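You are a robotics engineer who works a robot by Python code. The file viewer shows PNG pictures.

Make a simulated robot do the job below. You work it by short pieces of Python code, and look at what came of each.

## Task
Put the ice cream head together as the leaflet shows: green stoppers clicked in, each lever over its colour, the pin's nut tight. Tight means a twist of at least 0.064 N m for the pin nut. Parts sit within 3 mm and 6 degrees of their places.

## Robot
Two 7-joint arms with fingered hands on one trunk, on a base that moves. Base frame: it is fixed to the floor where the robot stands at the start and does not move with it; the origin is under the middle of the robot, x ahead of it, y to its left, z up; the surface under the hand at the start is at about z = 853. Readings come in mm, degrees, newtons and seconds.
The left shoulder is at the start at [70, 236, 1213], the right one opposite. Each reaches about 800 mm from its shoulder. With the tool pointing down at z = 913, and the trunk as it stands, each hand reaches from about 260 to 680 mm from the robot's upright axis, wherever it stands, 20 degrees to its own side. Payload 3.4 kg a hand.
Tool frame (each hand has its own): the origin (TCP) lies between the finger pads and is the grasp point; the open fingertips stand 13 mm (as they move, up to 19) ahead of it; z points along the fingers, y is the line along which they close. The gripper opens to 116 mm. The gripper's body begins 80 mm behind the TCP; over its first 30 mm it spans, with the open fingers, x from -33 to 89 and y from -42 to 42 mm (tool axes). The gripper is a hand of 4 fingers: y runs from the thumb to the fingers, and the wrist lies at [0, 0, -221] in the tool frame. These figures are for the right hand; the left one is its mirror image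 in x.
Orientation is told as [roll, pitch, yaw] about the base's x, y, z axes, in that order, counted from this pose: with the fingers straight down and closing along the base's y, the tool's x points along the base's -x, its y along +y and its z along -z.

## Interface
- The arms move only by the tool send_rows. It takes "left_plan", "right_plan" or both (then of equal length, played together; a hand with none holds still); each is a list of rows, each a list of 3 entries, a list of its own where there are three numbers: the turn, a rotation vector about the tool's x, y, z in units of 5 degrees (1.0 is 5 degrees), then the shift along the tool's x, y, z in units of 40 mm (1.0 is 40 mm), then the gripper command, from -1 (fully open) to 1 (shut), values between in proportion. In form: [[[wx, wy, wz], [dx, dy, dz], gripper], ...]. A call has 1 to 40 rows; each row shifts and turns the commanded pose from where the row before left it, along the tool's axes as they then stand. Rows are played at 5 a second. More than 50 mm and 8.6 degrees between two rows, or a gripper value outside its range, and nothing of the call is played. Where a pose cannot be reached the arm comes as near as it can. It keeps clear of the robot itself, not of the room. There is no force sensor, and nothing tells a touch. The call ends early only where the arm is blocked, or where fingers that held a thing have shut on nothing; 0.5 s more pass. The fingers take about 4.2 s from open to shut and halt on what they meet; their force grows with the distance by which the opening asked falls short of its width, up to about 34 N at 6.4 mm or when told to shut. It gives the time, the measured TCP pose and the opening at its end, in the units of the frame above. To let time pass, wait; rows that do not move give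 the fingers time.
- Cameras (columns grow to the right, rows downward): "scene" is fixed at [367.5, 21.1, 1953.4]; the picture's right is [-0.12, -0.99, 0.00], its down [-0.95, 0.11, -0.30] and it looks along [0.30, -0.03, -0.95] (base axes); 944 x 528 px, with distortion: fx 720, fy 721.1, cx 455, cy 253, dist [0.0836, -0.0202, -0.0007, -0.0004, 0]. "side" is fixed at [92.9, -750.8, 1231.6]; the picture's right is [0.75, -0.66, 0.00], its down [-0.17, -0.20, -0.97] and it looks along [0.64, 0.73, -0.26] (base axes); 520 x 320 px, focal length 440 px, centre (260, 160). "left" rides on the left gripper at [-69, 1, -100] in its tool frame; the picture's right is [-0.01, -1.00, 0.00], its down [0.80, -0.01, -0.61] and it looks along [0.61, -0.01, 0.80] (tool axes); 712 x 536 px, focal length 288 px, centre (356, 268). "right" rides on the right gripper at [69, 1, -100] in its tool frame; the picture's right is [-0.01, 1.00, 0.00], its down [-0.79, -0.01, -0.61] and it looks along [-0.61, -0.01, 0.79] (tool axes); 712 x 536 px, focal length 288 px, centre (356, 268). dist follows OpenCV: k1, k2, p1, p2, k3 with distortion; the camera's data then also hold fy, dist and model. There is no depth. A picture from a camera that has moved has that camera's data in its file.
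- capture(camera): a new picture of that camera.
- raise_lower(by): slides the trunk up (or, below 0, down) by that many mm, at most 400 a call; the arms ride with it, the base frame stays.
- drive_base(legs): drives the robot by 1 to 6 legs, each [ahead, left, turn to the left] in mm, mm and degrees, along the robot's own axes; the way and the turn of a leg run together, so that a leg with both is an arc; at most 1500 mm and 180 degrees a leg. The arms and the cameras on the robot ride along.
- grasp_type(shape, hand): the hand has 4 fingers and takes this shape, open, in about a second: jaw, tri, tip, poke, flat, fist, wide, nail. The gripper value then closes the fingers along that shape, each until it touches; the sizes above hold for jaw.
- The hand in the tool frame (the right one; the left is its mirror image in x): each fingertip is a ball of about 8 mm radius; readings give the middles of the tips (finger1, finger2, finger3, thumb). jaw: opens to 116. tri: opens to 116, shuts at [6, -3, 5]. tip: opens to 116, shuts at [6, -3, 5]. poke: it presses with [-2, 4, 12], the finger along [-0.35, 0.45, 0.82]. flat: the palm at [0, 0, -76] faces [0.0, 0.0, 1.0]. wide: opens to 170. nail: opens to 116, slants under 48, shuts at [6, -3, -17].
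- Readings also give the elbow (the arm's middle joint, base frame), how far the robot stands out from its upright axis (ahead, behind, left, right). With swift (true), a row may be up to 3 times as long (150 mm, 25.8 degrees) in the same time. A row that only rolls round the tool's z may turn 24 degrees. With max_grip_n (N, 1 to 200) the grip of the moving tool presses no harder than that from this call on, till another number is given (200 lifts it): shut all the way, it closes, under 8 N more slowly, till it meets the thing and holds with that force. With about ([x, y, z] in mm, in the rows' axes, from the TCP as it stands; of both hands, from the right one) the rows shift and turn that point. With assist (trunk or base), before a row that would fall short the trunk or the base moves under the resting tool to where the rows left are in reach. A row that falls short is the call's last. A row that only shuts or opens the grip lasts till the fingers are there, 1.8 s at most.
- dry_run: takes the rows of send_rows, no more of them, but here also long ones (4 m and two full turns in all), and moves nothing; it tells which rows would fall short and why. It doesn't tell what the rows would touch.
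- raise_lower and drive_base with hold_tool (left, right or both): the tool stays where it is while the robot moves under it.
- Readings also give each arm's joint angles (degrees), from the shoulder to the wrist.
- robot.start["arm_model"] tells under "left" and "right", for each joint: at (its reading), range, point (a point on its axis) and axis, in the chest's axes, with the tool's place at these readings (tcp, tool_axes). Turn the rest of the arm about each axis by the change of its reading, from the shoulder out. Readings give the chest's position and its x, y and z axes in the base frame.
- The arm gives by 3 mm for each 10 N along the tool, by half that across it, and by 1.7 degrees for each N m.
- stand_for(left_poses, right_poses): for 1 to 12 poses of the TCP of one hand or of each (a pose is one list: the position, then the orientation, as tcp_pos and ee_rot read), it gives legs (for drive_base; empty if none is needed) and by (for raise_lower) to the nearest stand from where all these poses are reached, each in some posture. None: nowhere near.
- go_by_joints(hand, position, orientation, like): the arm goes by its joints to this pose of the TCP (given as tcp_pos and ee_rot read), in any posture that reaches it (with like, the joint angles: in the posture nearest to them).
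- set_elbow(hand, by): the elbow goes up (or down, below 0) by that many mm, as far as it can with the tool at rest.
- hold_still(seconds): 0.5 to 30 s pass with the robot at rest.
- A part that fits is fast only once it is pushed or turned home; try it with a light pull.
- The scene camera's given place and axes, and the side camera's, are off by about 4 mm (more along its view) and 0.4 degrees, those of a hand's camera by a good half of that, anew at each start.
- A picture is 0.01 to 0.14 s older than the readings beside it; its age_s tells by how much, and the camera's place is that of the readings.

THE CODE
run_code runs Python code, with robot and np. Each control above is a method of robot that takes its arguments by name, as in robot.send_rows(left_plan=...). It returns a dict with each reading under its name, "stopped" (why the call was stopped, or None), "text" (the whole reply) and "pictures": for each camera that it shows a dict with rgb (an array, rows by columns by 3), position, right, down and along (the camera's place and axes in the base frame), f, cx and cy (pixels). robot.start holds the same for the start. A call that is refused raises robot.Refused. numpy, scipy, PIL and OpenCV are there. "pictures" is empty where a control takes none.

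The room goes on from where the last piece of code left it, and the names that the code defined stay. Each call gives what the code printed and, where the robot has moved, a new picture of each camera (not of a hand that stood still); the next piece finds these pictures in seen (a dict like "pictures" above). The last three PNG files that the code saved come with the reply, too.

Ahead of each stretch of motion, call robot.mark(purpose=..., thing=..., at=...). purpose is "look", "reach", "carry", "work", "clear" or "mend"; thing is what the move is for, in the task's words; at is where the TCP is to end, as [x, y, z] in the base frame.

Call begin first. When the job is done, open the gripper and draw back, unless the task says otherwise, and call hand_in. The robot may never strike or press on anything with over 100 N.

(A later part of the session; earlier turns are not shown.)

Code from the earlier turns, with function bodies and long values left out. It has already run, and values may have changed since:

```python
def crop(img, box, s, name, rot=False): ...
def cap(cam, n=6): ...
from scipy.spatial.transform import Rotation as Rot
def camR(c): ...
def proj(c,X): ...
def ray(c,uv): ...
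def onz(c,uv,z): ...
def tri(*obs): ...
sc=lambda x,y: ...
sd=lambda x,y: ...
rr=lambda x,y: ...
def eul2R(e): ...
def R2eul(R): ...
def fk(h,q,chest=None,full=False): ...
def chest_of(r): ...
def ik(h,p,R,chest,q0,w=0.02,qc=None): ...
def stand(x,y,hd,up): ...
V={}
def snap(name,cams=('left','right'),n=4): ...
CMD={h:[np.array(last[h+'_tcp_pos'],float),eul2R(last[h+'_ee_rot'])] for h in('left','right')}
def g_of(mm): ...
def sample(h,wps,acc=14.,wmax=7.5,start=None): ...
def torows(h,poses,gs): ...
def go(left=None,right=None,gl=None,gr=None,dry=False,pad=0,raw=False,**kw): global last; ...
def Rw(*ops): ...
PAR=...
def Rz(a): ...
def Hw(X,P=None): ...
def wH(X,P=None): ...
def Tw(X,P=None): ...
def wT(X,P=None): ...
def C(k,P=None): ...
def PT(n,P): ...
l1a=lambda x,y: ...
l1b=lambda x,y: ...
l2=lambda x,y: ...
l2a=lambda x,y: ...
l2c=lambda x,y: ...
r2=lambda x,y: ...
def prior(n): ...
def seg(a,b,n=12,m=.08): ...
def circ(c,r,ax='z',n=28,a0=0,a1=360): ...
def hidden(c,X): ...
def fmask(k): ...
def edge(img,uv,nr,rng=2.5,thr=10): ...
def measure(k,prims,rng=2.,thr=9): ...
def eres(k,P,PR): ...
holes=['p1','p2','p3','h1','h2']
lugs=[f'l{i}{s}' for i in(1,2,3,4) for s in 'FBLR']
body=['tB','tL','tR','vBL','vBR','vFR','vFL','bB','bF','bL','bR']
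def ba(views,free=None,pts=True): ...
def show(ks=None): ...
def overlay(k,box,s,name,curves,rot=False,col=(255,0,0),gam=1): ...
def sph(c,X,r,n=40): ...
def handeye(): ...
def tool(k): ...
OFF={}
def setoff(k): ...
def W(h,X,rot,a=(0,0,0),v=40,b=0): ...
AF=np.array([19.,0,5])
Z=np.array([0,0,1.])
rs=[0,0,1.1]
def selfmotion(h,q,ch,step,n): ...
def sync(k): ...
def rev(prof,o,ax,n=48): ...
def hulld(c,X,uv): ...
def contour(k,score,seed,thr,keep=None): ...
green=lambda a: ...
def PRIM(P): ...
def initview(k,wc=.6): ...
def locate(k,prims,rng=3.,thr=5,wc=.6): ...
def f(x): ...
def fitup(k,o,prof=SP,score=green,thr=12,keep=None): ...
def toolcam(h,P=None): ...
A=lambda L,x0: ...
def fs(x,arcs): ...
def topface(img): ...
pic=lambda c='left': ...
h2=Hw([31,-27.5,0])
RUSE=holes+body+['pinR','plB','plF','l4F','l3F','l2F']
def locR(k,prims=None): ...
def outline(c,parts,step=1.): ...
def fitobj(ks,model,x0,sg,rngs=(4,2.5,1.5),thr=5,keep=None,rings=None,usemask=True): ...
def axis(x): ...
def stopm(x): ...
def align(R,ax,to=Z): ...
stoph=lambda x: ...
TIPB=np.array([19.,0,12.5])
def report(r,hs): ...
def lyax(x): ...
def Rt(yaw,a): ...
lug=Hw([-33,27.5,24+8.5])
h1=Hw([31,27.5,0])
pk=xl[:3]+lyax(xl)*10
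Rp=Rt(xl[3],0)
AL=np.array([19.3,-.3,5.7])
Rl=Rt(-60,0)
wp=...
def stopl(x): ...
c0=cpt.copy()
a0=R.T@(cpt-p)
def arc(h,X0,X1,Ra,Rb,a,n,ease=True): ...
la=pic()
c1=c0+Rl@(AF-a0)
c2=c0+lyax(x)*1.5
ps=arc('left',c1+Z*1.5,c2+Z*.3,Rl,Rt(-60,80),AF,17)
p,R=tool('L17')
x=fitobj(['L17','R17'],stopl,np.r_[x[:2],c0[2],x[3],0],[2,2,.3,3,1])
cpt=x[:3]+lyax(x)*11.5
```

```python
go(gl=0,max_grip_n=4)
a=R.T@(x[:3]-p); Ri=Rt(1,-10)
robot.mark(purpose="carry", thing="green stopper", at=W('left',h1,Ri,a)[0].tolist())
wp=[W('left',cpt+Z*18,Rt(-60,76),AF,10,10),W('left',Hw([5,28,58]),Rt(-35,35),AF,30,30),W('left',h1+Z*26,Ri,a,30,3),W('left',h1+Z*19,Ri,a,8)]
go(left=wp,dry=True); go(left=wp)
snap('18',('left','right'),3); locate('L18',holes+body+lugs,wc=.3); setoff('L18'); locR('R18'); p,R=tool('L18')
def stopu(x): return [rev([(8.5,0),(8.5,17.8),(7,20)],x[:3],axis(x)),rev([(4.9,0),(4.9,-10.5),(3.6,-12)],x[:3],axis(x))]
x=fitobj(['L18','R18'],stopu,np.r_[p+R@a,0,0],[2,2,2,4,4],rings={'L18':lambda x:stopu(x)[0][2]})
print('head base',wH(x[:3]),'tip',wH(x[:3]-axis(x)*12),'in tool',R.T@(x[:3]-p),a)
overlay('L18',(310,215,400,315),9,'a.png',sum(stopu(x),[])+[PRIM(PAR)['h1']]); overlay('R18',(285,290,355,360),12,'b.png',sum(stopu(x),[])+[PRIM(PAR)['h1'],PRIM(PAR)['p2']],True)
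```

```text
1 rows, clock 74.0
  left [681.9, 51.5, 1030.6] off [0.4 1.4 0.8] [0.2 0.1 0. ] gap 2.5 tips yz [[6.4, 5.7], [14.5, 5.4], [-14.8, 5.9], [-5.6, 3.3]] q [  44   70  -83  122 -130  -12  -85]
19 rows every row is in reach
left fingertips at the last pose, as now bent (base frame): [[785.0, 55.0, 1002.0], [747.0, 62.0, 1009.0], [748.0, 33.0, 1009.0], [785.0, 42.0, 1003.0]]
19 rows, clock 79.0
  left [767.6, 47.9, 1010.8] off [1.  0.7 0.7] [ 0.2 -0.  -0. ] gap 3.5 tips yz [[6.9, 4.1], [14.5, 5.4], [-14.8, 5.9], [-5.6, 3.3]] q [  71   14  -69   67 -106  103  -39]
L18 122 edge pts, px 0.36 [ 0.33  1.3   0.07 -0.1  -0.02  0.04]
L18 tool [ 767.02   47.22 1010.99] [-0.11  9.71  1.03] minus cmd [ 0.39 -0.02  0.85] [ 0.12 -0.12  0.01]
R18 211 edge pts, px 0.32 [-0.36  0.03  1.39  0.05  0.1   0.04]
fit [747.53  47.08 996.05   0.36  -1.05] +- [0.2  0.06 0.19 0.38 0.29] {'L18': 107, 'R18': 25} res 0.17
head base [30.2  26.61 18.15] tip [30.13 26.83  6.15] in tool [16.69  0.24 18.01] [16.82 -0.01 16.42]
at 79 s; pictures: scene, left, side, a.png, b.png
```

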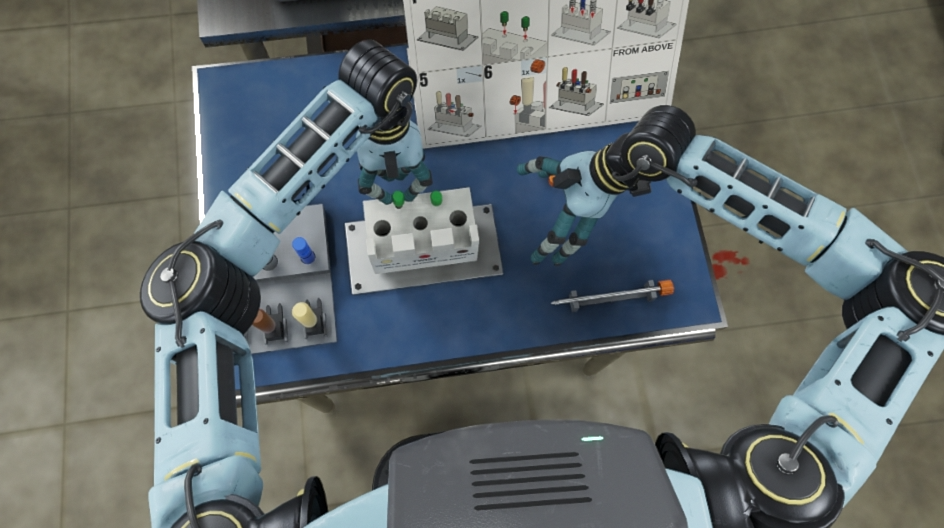

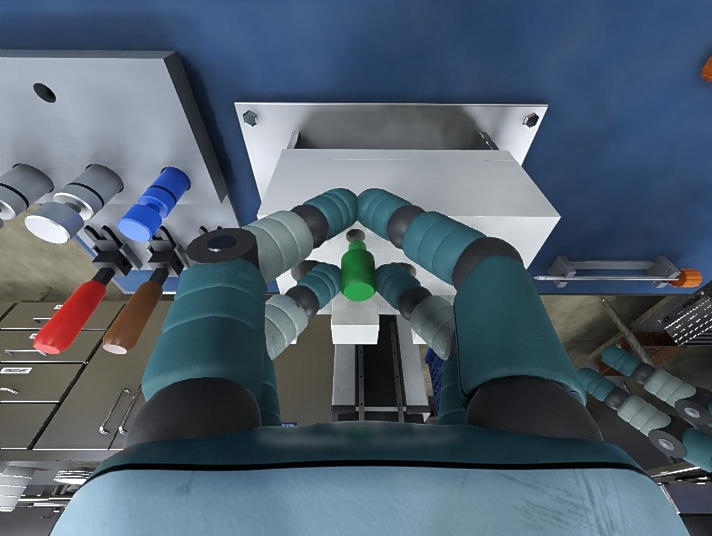

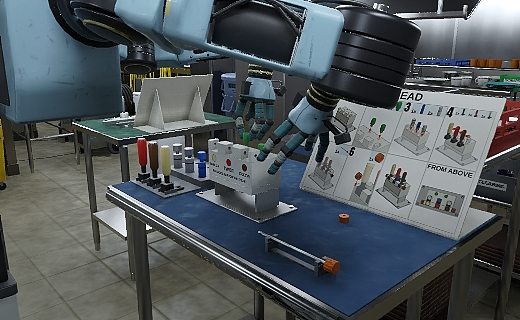

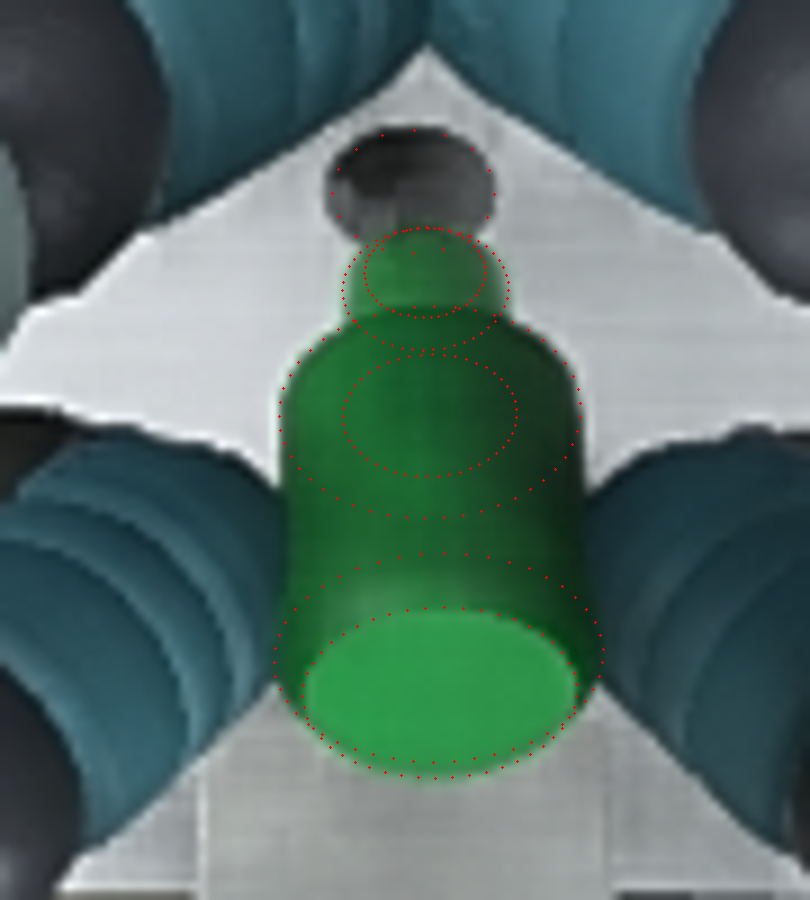

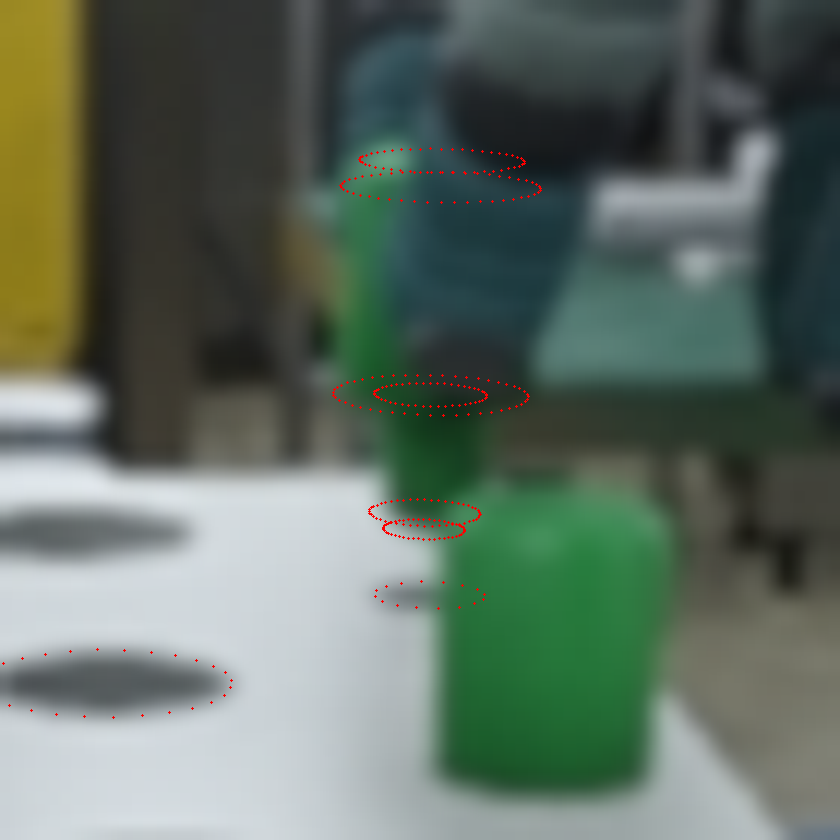

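```python
a=R.T@(Hw([30.75,26.7,18.9])-p); Rn=align(R,np.array([0,-.012,1]))
go(left=[W('left',h1+Z*15,Rn,a,4,1),W('left',h1+Z*2,Rn,a,2.2)])
snap('19',('left','right'),2); locate('L19',holes+body+lugs); setoff('L19'); locR('R19'); p,R=tool('L19')
x=fitobj(['L19'],stoph,np.r_[p+R@a,0,0],[2,2,2,4,4],rings={'L19':lambda x:stoph(x)[0][2]})
print('head base',wH(x[:3]),'in tool',R.T@(x[:3]-p),topface(V['L18']['rgb']),topface(V['L19']['rgb']))
```

```text
8 rows, clock 81.0
  left [767.0, 49.6, 994.5] off [0.1 1.4 1.3] [ 0.1  0.3 -0. ] gap 3.4 tips yz [[6.9, 4.1], [14.5, 5.4], [-14.8, 5.9], [-5.6, 3.3]] q [  70   15  -70   66 -106  101  -41]
L19 99 edge pts, px 0.26 [ 0.09  0.16  0.65 -0.1   0.02  0.03]
L19 tool [767.91  48.61 994.83] [-0.77 10.01  0.84] minus cmd [1.05 0.39 1.6 ] [ 0.16  0.17 -0.07]
R19 203 edge pts, px 0.42 [-0.46  0.05  1.4   0.03  0.07  0.04]
fit [748.5   48.3  979.99   0.17  -0.4 ] +- [0.32 0.1  0.29 0.55 0.44] {'L19': 98} res 0.1
head base [31.19 27.81  2.09] in tool [16.54  0.21 17.99] (np.float64(358.5), np.float64(301.35)) (np.float64(359.0), np.float64(301.08))
at 81 s; pictures: scene, left, side
```

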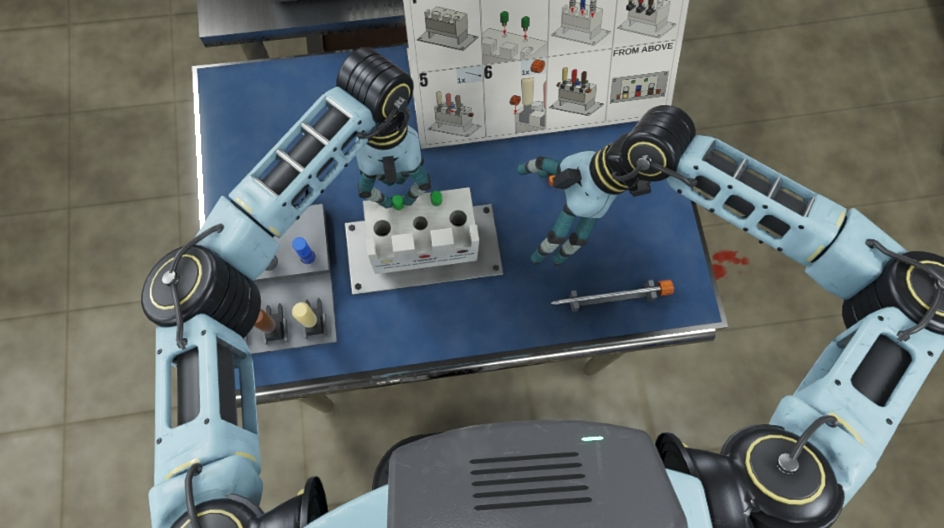

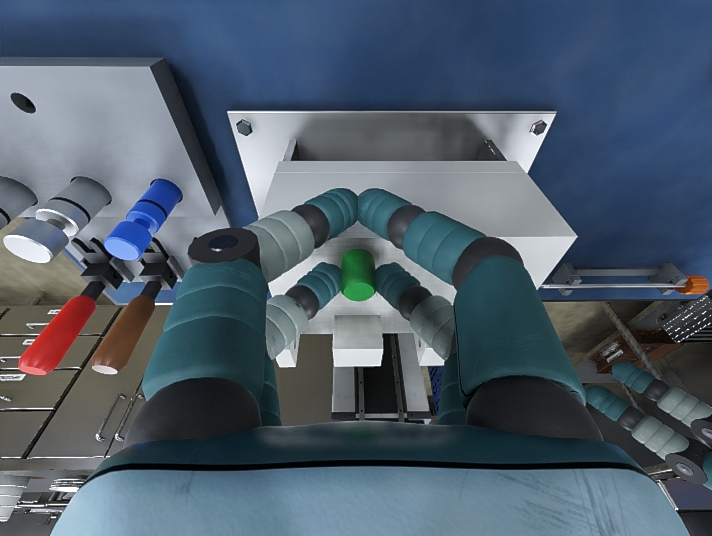

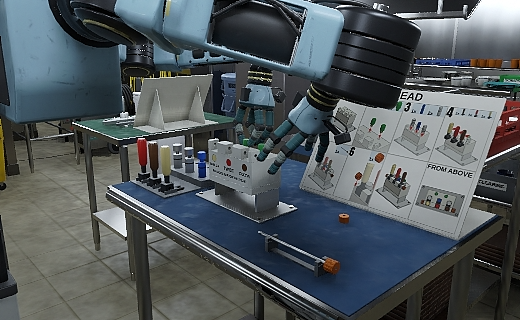

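```python
OFF['left']=(np.array([.7,.1,.7]),np.eye(3))
robot.mark(purpose="work", thing="green stopper", at=W('left',h1+Z*20,rs,TIPB)[0].tolist())
go(gl=24)
go(left=[W('left',h1+Z*27,rs,TIPB,16)])
go(gl=0)
go(left=[W('left',h1+Z*12,rs,TIPB,3)])
go(left=[W('left',h1+Z*24,rs,TIPB,10)])
go(gl=25)
go(left=[W('left',h1+Z*12.5,rs,[18.3,0,5],10)])
go(gl=0,max_grip_n=4); snap('20',('left',),2)
go(left=[(CMD['left'][0]+Z*2.5,None,1.3)]); snap('21',('left',),2)
go(gl=27); snap('22',('left','right'),2); locR('R22')
for k in('L20','L21','L22'):
    locate(k,holes+body+lugs,wc=.3); p,R=tool(k)
    x=fitobj([k],stoph,np.r_[h1,0,0],[.1,1,2,.5,1],rings={k:lambda x:stoph(x)[0][2]}); print('   base',wH(x[:3]),'tool z',p[2],topface(V[k]['rgb']))
overlay('R22',(270,270,370,350),10,'a.png',sum(stoph(np.r_[h1,0,0]),[])+sum(stoph(np.r_[h2,0,0]),[]),True)
```

```text
1 rows, clock 81.9
  left [767.1, 49.7, 994.5] off [0.2 1.5 1.3] [ 0.1  0.2 -0.1] gap 23.9 tips yz [[20.1, 5.4], [19.9, 5.2], [-20.0, 5.7], [-20.1, 4.7]] q [  70   15  -70   66 -106  101  -41]
4 rows, clock 83.2
  left [767.2, 48.7, 1016.7] off [0.6 0.4 0. ] [-0.1  0.3  0. ] gap 24.0 tips yz [[20.1, 5.4], [19.9, 5.2], [-20.0, 5.7], [-20.1, 4.7]] q [  70   20  -70   81 -110   99  -33]
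1 rows, clock 84.8
  left [767.0, 48.7, 1016.8] off [0.4 0.4 0.1] [-0.1  0.3  0.1] gap 0.0 tips yz [[6.9, 6.0], [6.3, 4.3], [-6.7, 5.6], [-6.4, 4.7]] q [  70   20  -70   81 -110   99  -33]
6 rows, clock 86.6
  left [768.1, 47.8, 1008.7] off [ 1.5 -0.5  7. ] [-0.2  0.7  0. ] gap 0.0 tips yz [[7.3, 5.1], [6.5, 4.1], [-6.7, 3.8], [-5.6, 3.7]] q [  70   20  -70   79 -111   98  -34]
2 rows, clock 87.6
  left [765.7, 48.4, 1014.4] off [-0.9  0.1  0.7] [-0.1  0.3  0. ] gap 0.0 tips yz [[5.4, 3.5], [6.2, 4.2], [-6.0, 4.1], [-5.6, 3.7]] q [  70   20  -70   81 -110   99  -33]
1 rows, clock 89.1
  left [766.0, 48.2, 1014.3] off [-0.6 -0.1  0.6] [-0.1  0.3  0. ] gap 27.4 tips yz [[22.1, 5.3], [20.9, 4.3], [-20.7, 4.3], [-21.5, 3.3]] q [  70   20  -70   81 -110   99  -33]
3 rows, clock 90.3
  left [765.0, 48.3, 995.6] off [-0.9  0.1  0.9] [-0.1  0.3  0. ] gap 26.7 tips yz [[21.2, 4.0], [20.9, 4.3], [-20.7, 4.3], [-21.5, 3.3]] q [  69   20  -72   80 -112   97  -33]
1 rows, clock 92.3
  left [765.1, 47.9, 995.5] off [-0.8 -0.3  0.8] [-0.1  0.3  0. ] gap 1.8 tips yz [[5.7, 4.8], [14.9, 4.6], [-13.2, 4.8], [-5.9, 4.8]] q [  69   20  -72   80 -112   97  -33]
2 rows, clock 93.1
  left [765.9, 49.0, 996.2] off [-0.   0.8 -1. ] [-0.1  0.3  0. ] gap 3.5 tips yz [[6.0, 4.2], [14.9, 4.6], [-14.9, 3.6], [-6.9, 3.5]] q [  69   20  -71   81 -112   97  -33]
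1 rows, clock 94.2
  left [765.2, 48.4, 998.1] off [-0.7  0.2  0.9] [-0.1  0.3  0. ] gap 28.8 tips yz [[22.6, 4.8], [21.2, 5.4], [-20.7, 4.8], [-22.1, 5.1]] q [  69   20  -71   80 -111   97  -33]
R22 203 edge pts, px 0.41 [-0.44  0.03  1.28  0.05  0.08  0.04]
L20 105 edge pts, px 0.15 [ 0.36  0.49 -0.05  0.    0.03 -0.01]
fit [748.31  47.96 977.86  -0.01  -0.11] +- [0.09 0.1  0.16 0.34 0.4 ] {'L20': 97} res 0.1
   base [31.   27.47 -0.04] tool z 995.0969938612698 (np.float64(357.0), np.float64(301.8))
L21 103 edge pts, px 0.18 [ 1.2   0.34  0.64 -0.01  0.    0.05]
fit [748.3   48.01 977.86   0.06   0.16] +- [0.09 0.09 0.16 0.35 0.4 ] {'L21': 99} res 0.1
   base [30.99 27.52 -0.04] tool z 996.6710310009939 (np.float64(358.0), np.float64(298.8))
L22 134 edge pts, px 0.29 [-0.16  0.53 -0.78 -0.02  0.1   0.  ]
fit [748.29  47.91 977.9   -0.07  -0.03] +- [0.09 0.08 0.16 0.38 0.35] {'L22': 144} res 0.1
   base [30.98 27.43 -0.  ] tool z 997.558980291947 (np.float64(358.5), np.float64(297.41))
at 94 s; pictures: scene, left, side, a.png
```

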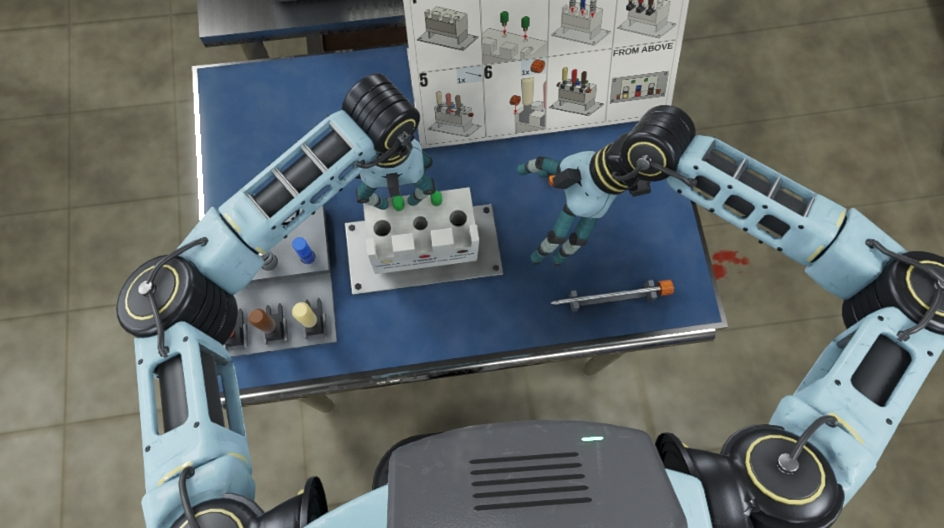

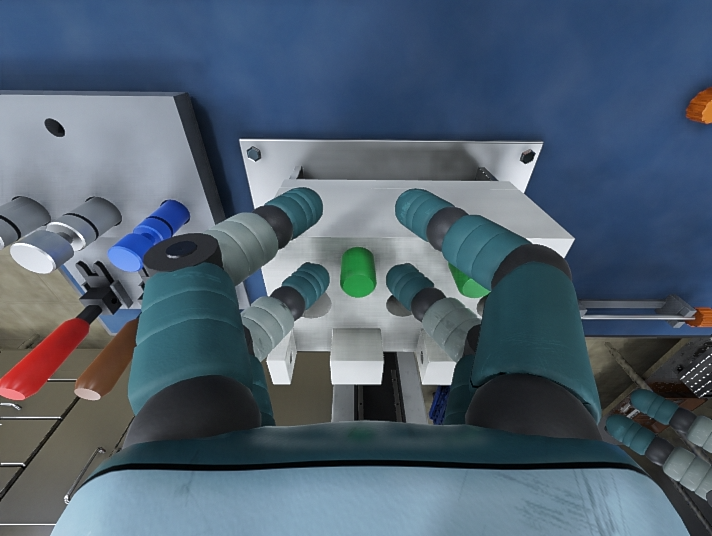

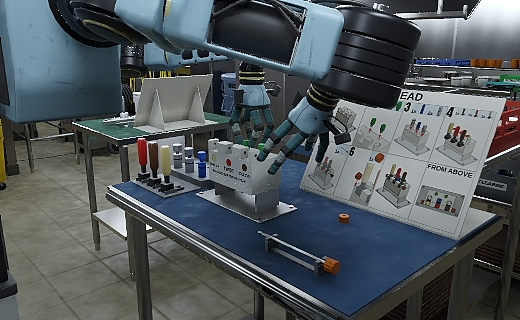

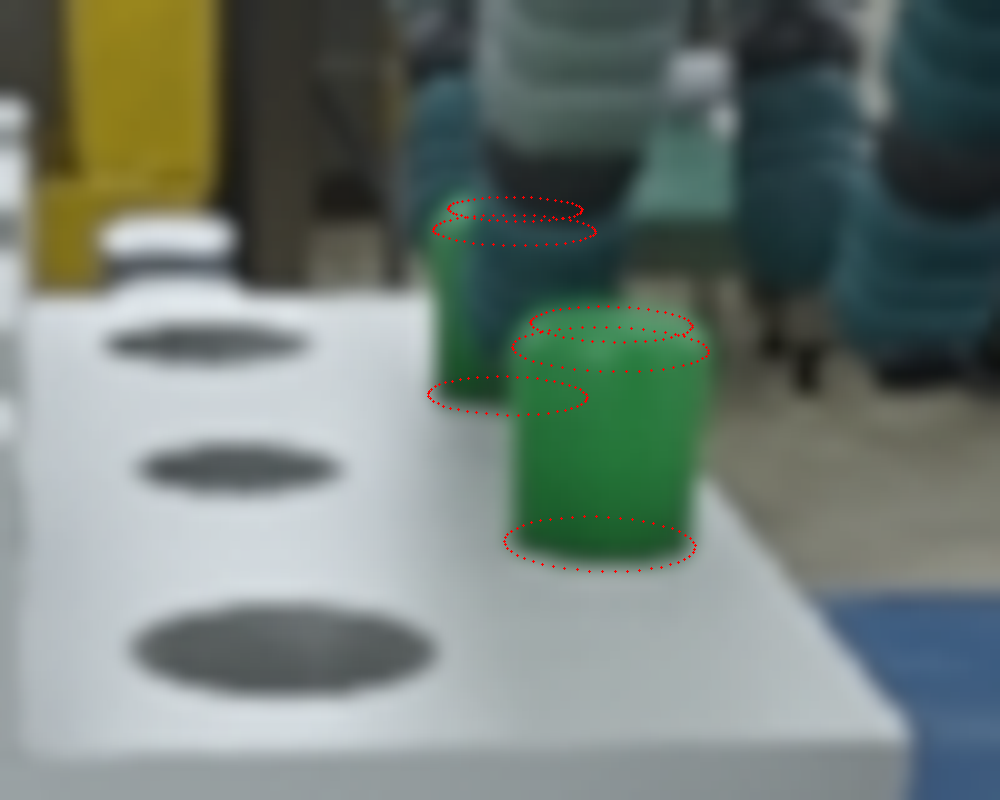

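```python
def pist(o,ax,r,hl,nl,rn,L,rh=None):
    rh=rh or r
    return [rev([(rh-1,0),(rh,-1),(rh,-hl)],o,ax),rev([(rn,-hl),(rn,-hl-nl)],o,ax),rev([(r-1,-hl-nl),(r,-hl-nl-1),(r,-L)],o,ax)]
PX={}
for n,y,r,ks in(('blue',-60,10,['L9','L10','L18','L19','S0','D0','L1']),('w2',0,12,['L3','L18','L19','L22','S0','D0','L1','L2']),('w1',60,12,['S0','D0','L1','R0'])):
    m=lambda x:pist(x[:3],Z,x[3],x[4],x[5],x[6],x[2]-PAR['tz'],x[7])
    x=fitobj(ks,m,np.r_[Tw([0,y,66.3]),r,19,8,4,r],[1,1,1,.5,3,3,1,1],rngs=(2.5,2,1.5)); PX[n]=x; print(n,wT(x[:3]))
overlay('L19',(0,165,200,275),7.5,'a.png',sum(m(PX['blue']),[])+sum(m(PX['w2']),[])); overlay('D0',(165,135,215,185),18,'b.png',sum(sum([m(PX[n]) for n in PX],[]),[]))
crop(V['L17']['rgb'],(150,0,400,230),6,'c.png')
```

```text
fit [719.98 200.06 944.15  10.27  17.4    9.56   4.    10.26] +- [0.06 0.09 0.1  0.03 0.21 0.29 1.   0.04] {'L9': 198, 'L10': 210, 'L18': 190, 'L19': 218, 'S0': 59, 'D0': 65, 'L1': 50} res 0.24
blue [  0.34 -59.96  67.93]
fit [719.39 259.68 944.87  12.44  17.43  10.6    4.    12.17] +- [0.04 0.05 0.07 0.03 0.19 0.24 1.   0.04] {'L3': 175, 'L18': 234, 'L19': 254, 'L22': 264, 'S0': 63, 'D0': 67, 'L1': 26, 'L2': 102} res 0.41
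w2 [ 0.8  -0.34 68.65]
fit [717.03 319.18 944.12  12.62  17.3   10.36   4.    12.14] +- [0.13 0.18 0.27 0.13 0.93 1.02 1.   0.14] {'S0': 75, 'D0': 67, 'L1': 54, 'R0': 133} res 0.31
w1 [-0.52 59.2  67.9 ]
at 94 s; pictures: a.png, b.png, c.png
```

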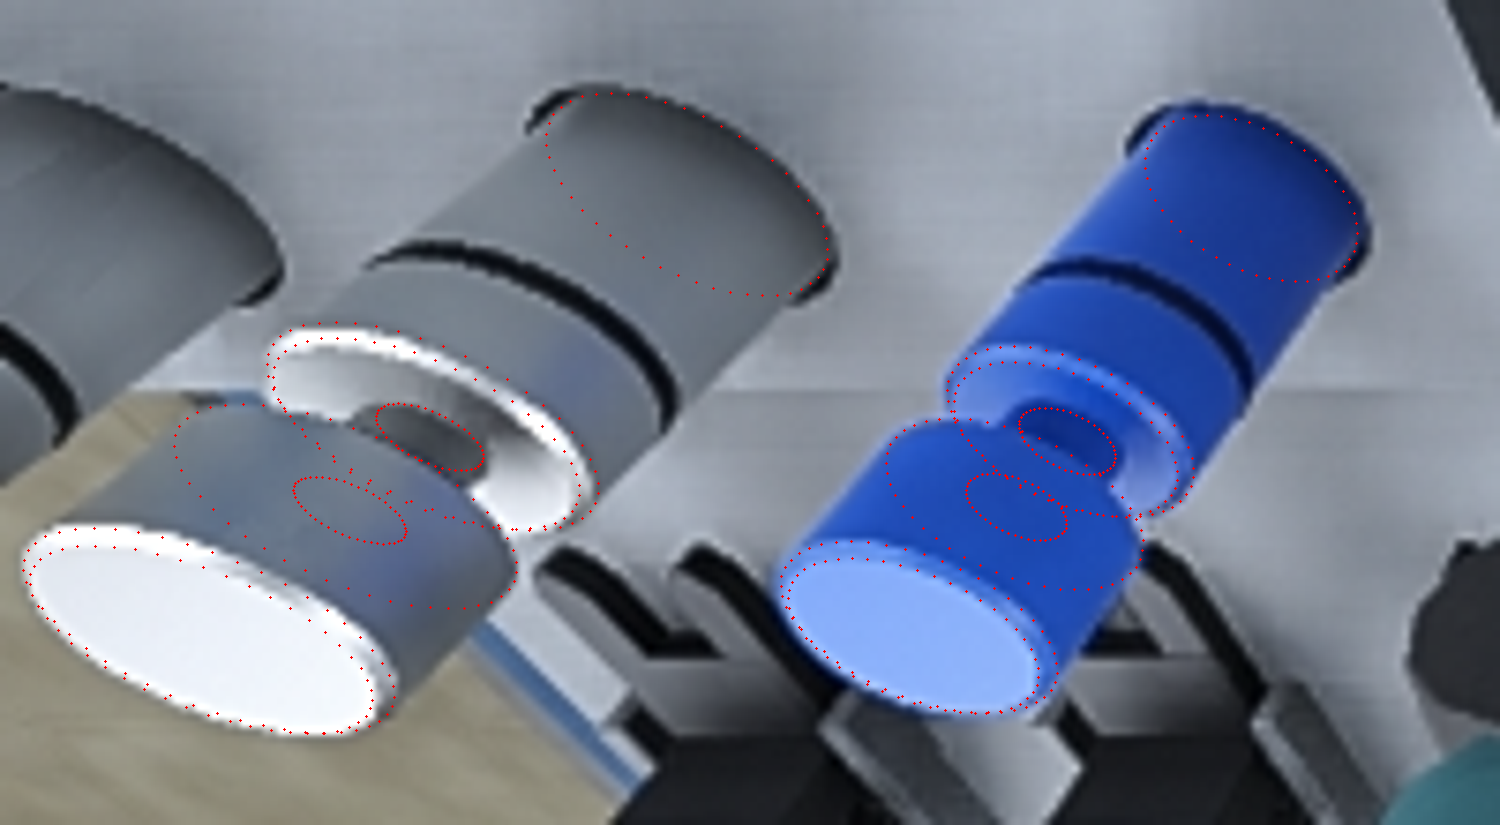

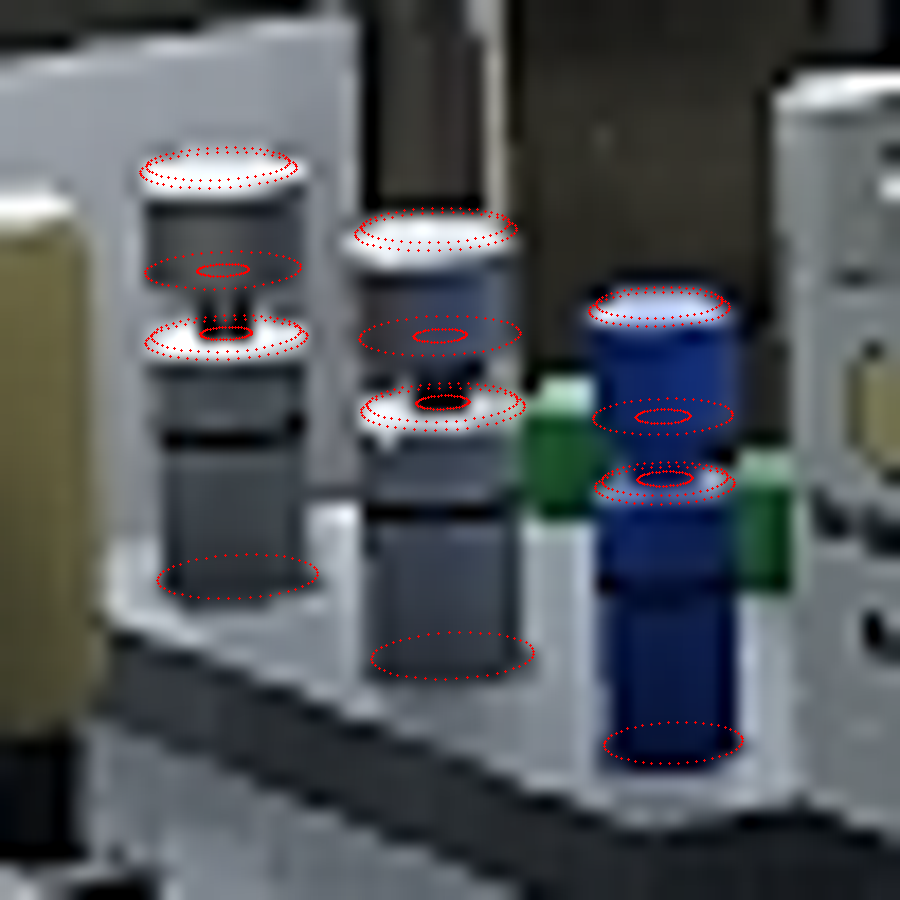

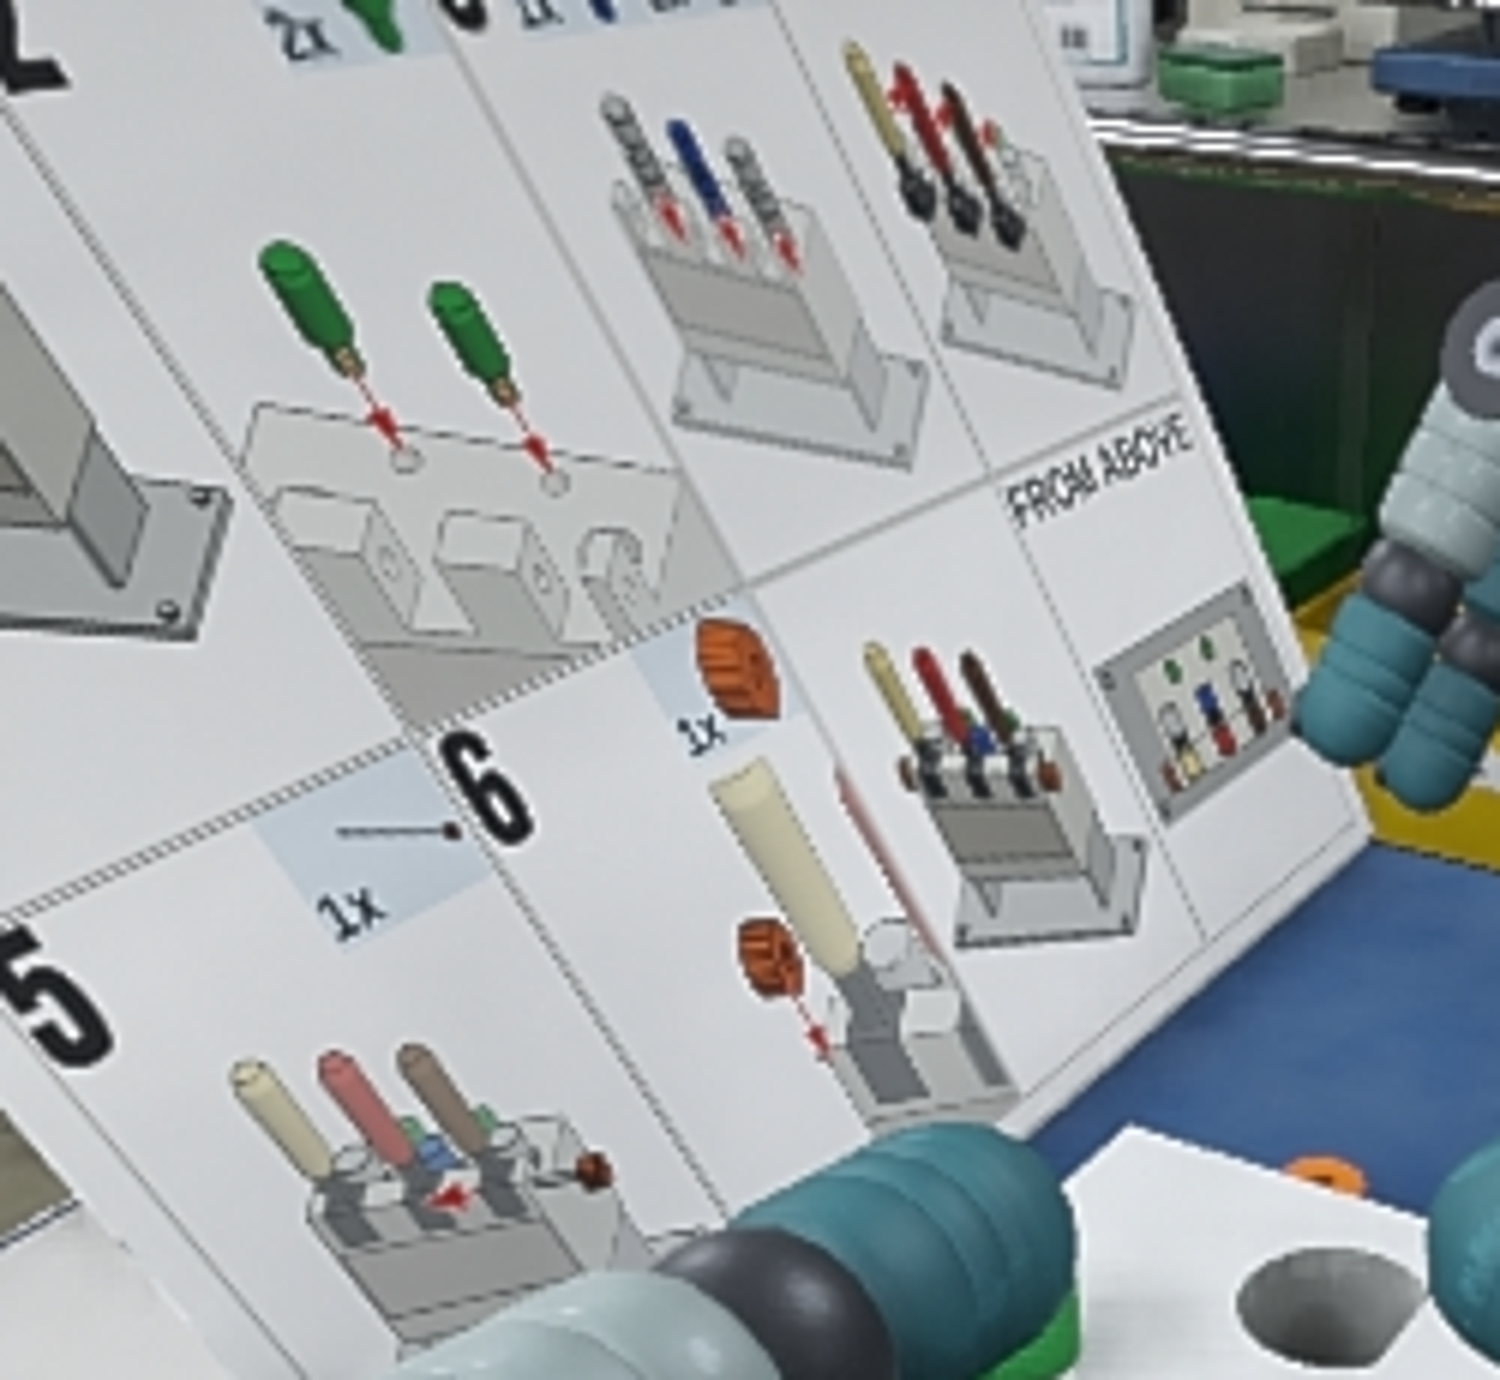

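```python
Rp=Rt(1,22); AP=np.array([18.5,0,5])
def ptop(y): return Tw([0,y,67.7])
pk=ptop(0)-Z*7.5
robot.mark(purpose="reach", thing="steel piston", at=W('left',pk,Rp,AP)[0].tolist())
wp=[W('left',h1+Z*58,rs,AP,25,22),W('left',pk+Z*85+[5,-15,0],Rp,AP,40,50),W('left',pk+Z*22,Rp,AP,40,10),W('left',pk,Rp,AP,9)]
go(left=wp,gl=36,dry=True); go(left=wp,gl=[27,36,36,36],pad=1)
TR=['TB2','TL','TR','TF','T2F','T2L','T2R','plL','bL','vFL','vBL']
snap('23',('left',),3); locate('L23',TR,wc=.6); setoff('L23'); p,R=tool('L23')
def pm(r,L=87): return lambda x:pist(x[:3],axis(x),r,17.3,10.2,4.5,L)
m=pm(12.1,67.7); x=fitobj(['L23'],m,np.r_[ptop(0),0,0],[2,2,.3,.7,.7]); print('in tool',R.T@(x[:3]-Z*7.5-p),wT(x[:3]))
overlay('L23',(290,200,430,330),7,'a.png',sum(m(x),[]))
```

```text
14 rows every row is in reach
left fingertips at the last pose, as now bent (base frame): [[752.0, 283.0, 950.0], [717.0, 282.0, 936.0], [718.0, 240.0, 936.0], [753.0, 239.0, 951.0]]
15 rows, clock 98.4
  left [733.2, 260.3, 949.3] off [0.  0.1 2. ] [-0.1 -0.   0.2] gap 36.7 tips yz [[26.4, 4.7], [25.6, 4.8], [-26.1, 5.6], [-25.8, 2.7]] q [  51   68  -70  116 -127   67  -37]
L23 107 edge pts, px 0.17 [ 0.35  0.14 -0.27 -0.13 -0.1  -0.14]
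L23 tool [734.35 259.6  948.47] [ -0.23 -21.94   1.17] minus cmd [ 1.18 -0.57  1.19] [-0.21  0.06  0.09]
fit [718.28 260.45 943.65  -1.97   0.35] +- [0.15 0.06 0.26 0.14 0.13] {'L23': 178} res 0.26
in tool [19.49  1.2   5.43] [-0.3   0.45 67.43]
at 98 s; pictures: scene, left, side, a.png
```

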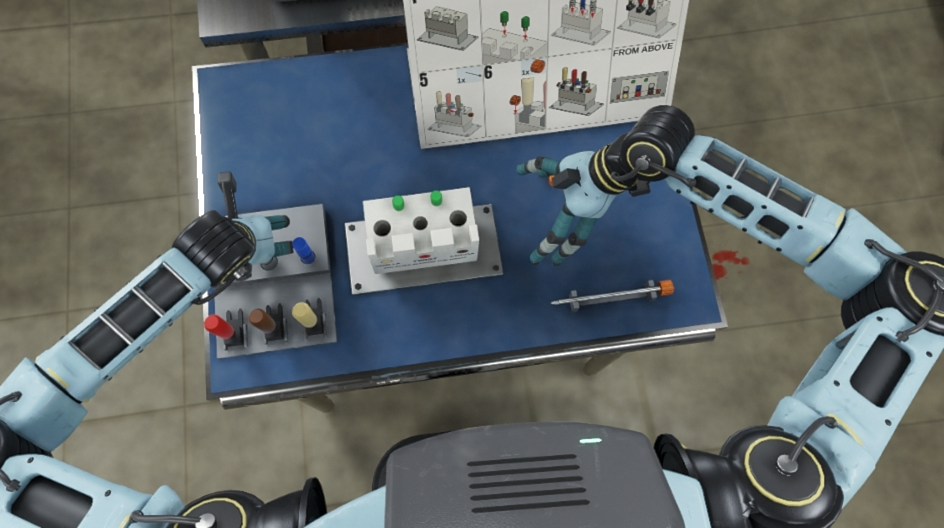

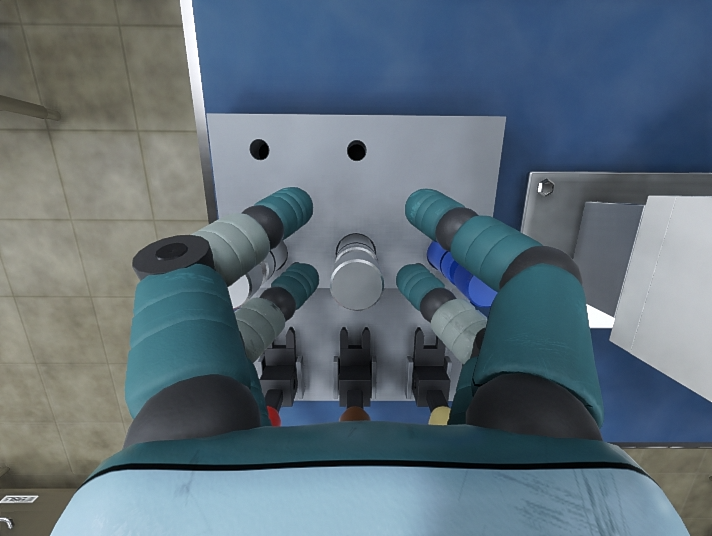

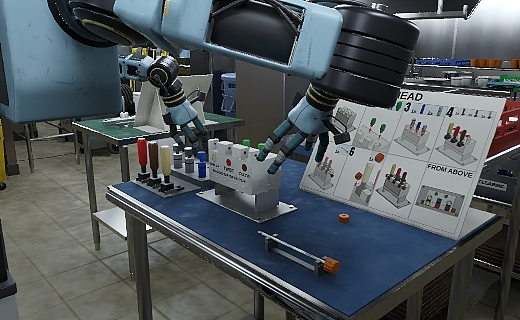

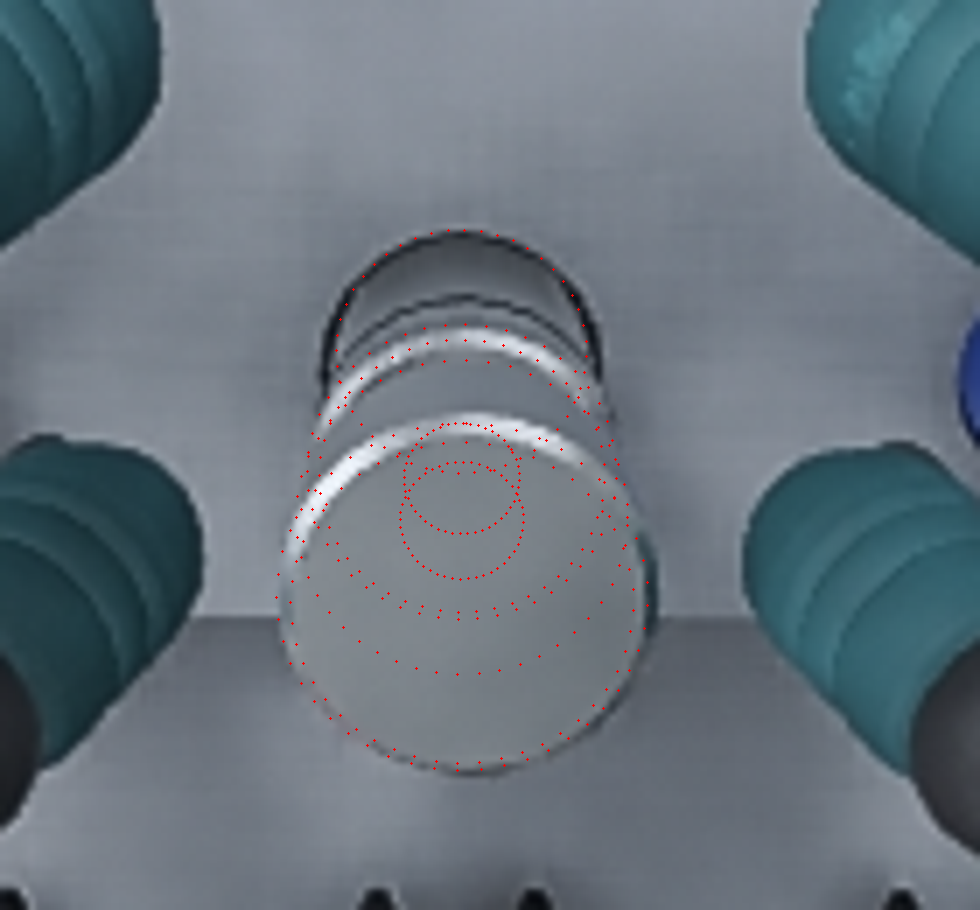

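```python
go(left=[(CMD['left'][0]+R@np.array([.5,.8,0]),None,5)],gl=0,max_grip_n=6,pad=6); la=pic()
robot.mark(purpose="carry", thing="steel piston", at=W('left',Hw([0,55,19.5]),Rp,AP)[0].tolist())
go(left=[(CMD['left'][0]+Z*12,None,6)]); lb=pic()
crop(np.hstack([np.asarray(a)[200:330,300:410] for a in(V['L23']['rgb'],la,lb)]),(0,0,330,130),4.5,'a.png')
```

```text
7 rows, clock 104.7
  left [732.7, 261.2, 947.0] off [ 0.   0.2 -0.1] [-0.1 -0.   0.2] gap 8.7 tips yz [[5.0, 4.7], [17.4, 5.4], [-19.4, 3.9], [-7.0, 4.3]] q [  51   68  -70  116 -128   67  -37]
3 rows, clock 105.9
  left [732.8, 261.6, 959.4] off [0.1 0.6 0.3] [-0.1 -0.   0.2] gap 8.7 tips yz [[5.0, 4.7], [17.4, 5.4], [-19.4, 3.9], [-7.0, 4.3]] q [  52   69  -69  117 -126   68  -37]
at 106 s; pictures: scene, left, side, a.png
```

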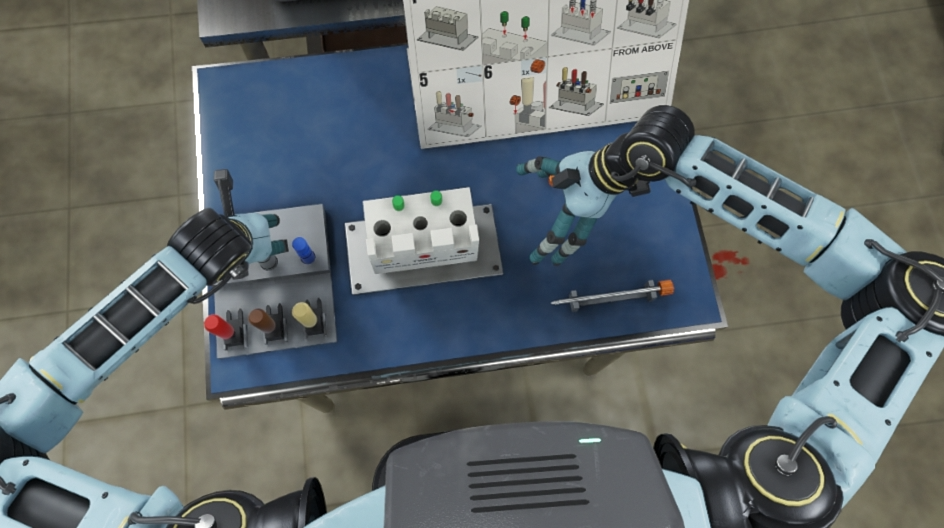

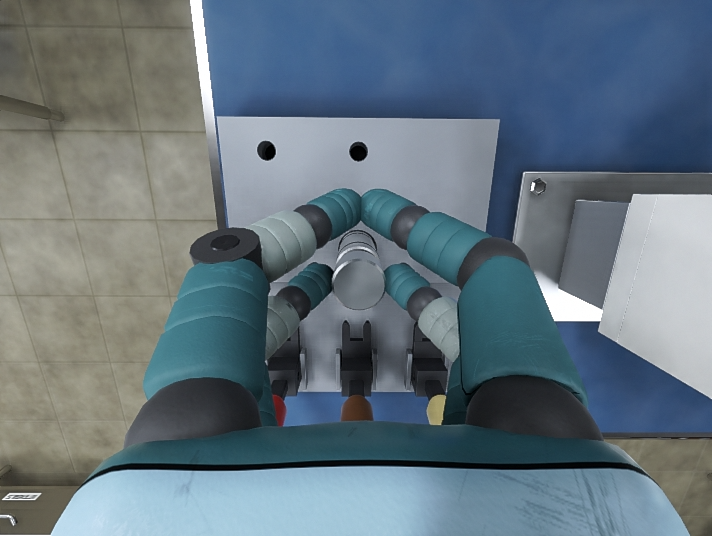

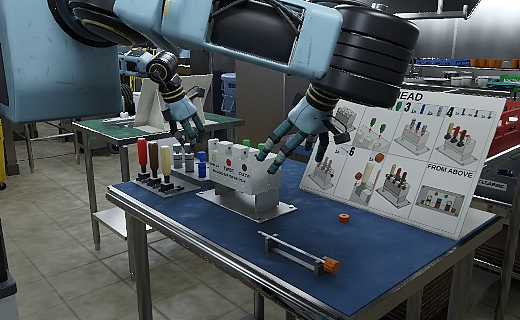

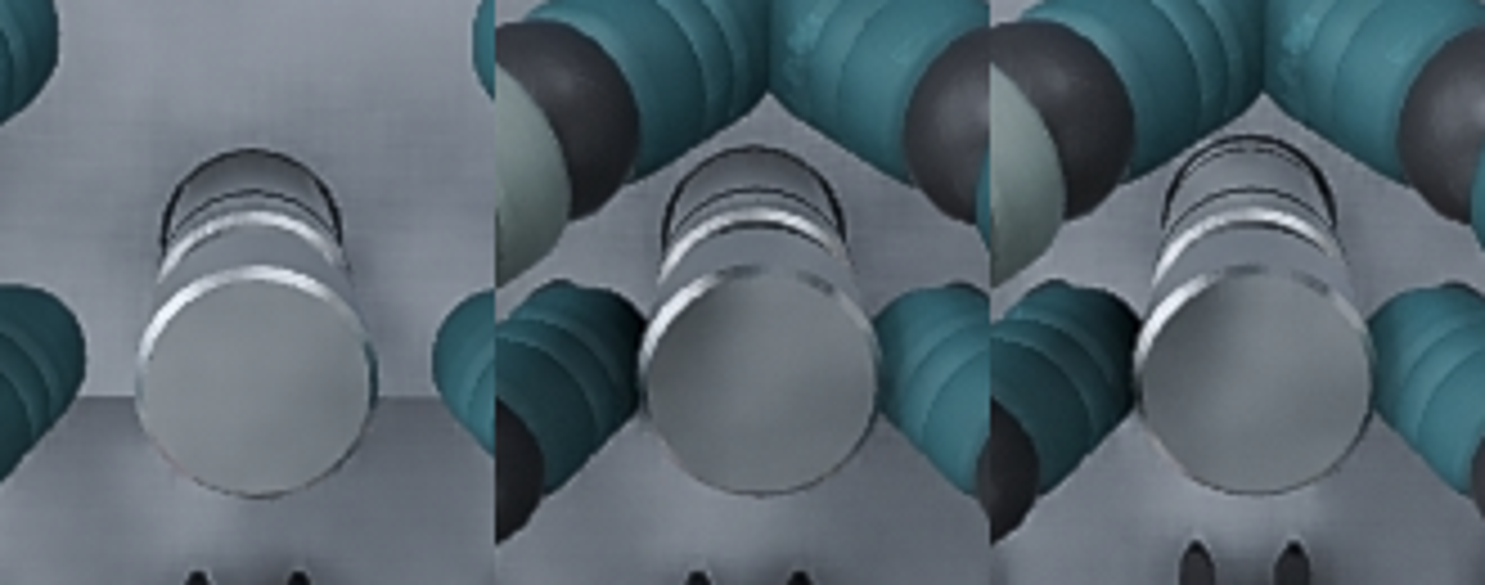

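```python
def carry_p(pk,yb):
    b=Hw([0,yb,0])
    wp=[W('left',pk+Z*30,Rp,AP,14,5),W('left',pk+Z*162,Rp,AP,36,60),W('left',b+Z*118,Rp,AP,36,24),W('left',b+Z*88,Rp,AP,12)]
    go(left=wp,dry=True); go(left=wp)
def see_p(n,r,L=None):
    snap(n,('left','right','scene','side'),3); locate('L'+n,holes[:3]+body+lugs+['plB','plL','plR'],wc=.3); setoff('L'+n); locR('R'+n,[u for u in RUSE if u[0]!='h']); p,R=tool('L'+n)
    def m(x):
        P=pist(x[:3],axis(x),r,17.3,10.2,4.5,x[5]); P[2]=rev([(r-1,-27.5),(r,-28.5),(r,-x[5]+2),(r-2,-x[5])],x[:3],axis(x)); return P
    x=fitobj(['L'+n,'R'+n,'S'+n],m,np.r_[p+R@AP+Z*7.5,0,0,L or 87],[2,2,2,3,3,.2 if L else 3],rngs=(5,3,2,1.5)); print('top',wH(x[:3]),'bottom',wH(x[:3]-axis(x)*x[5]))
    overlay('L'+n,(300,200,420,325),6,'a.png',sum(m(x),[])); overlay('R'+n,(300,275,400,435),6,'b.png',sum(m(x),[])+[PRIM(PAR)[q] for q in holes[:3]],True)
    return x,p,R
carry_p(pk,55); x,p,R=see_p('24',12.05)
```

```text
15 rows every row is in reach
left fingertips at the last pose, as now bent (base frame): [[751.0, 83.0, 1080.0], [716.0, 94.0, 1065.0], [716.0, 57.0, 1065.0], [751.0, 70.0, 1080.0]]
15 rows, clock 112.0
  left [731.6, 75.2, 1077.3] off [ 0.7 -0.6  1. ] [0.3 0.1 0.3] gap 8.7 tips yz [[5.0, 4.7], [17.4, 5.4], [-19.4, 3.9], [-7.0, 4.3]] q [  70   35  -69  116 -123  100  -18]
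L24 111 edge pts, px 0.29 [ 0.18  0.82 -0.53 -0.07 -0.09 -0.19]
L24 tool [ 731.02   75.23 1076.65] [  0.33 -22.03   0.96] minus cmd [ 0.08 -0.56  0.38] [0.1  0.03 0.18]
R24 197 edge pts, px 0.3 [ 0.31  0.86  0.84  0.06  0.03 -0.03]
fit [ 716.13   74.72 1074.26   -1.02   -0.37   92.73] +- [0.11 0.08 0.19 0.13 0.12 0.32] {'L24': 131, 'R24': 177, 'S24': 38} res 0.4
top [-0.71 54.78 96.36] bottom [ 0.94 55.35  3.63]
at 113 s; pictures: scene, left, side, a.png, b.png
```

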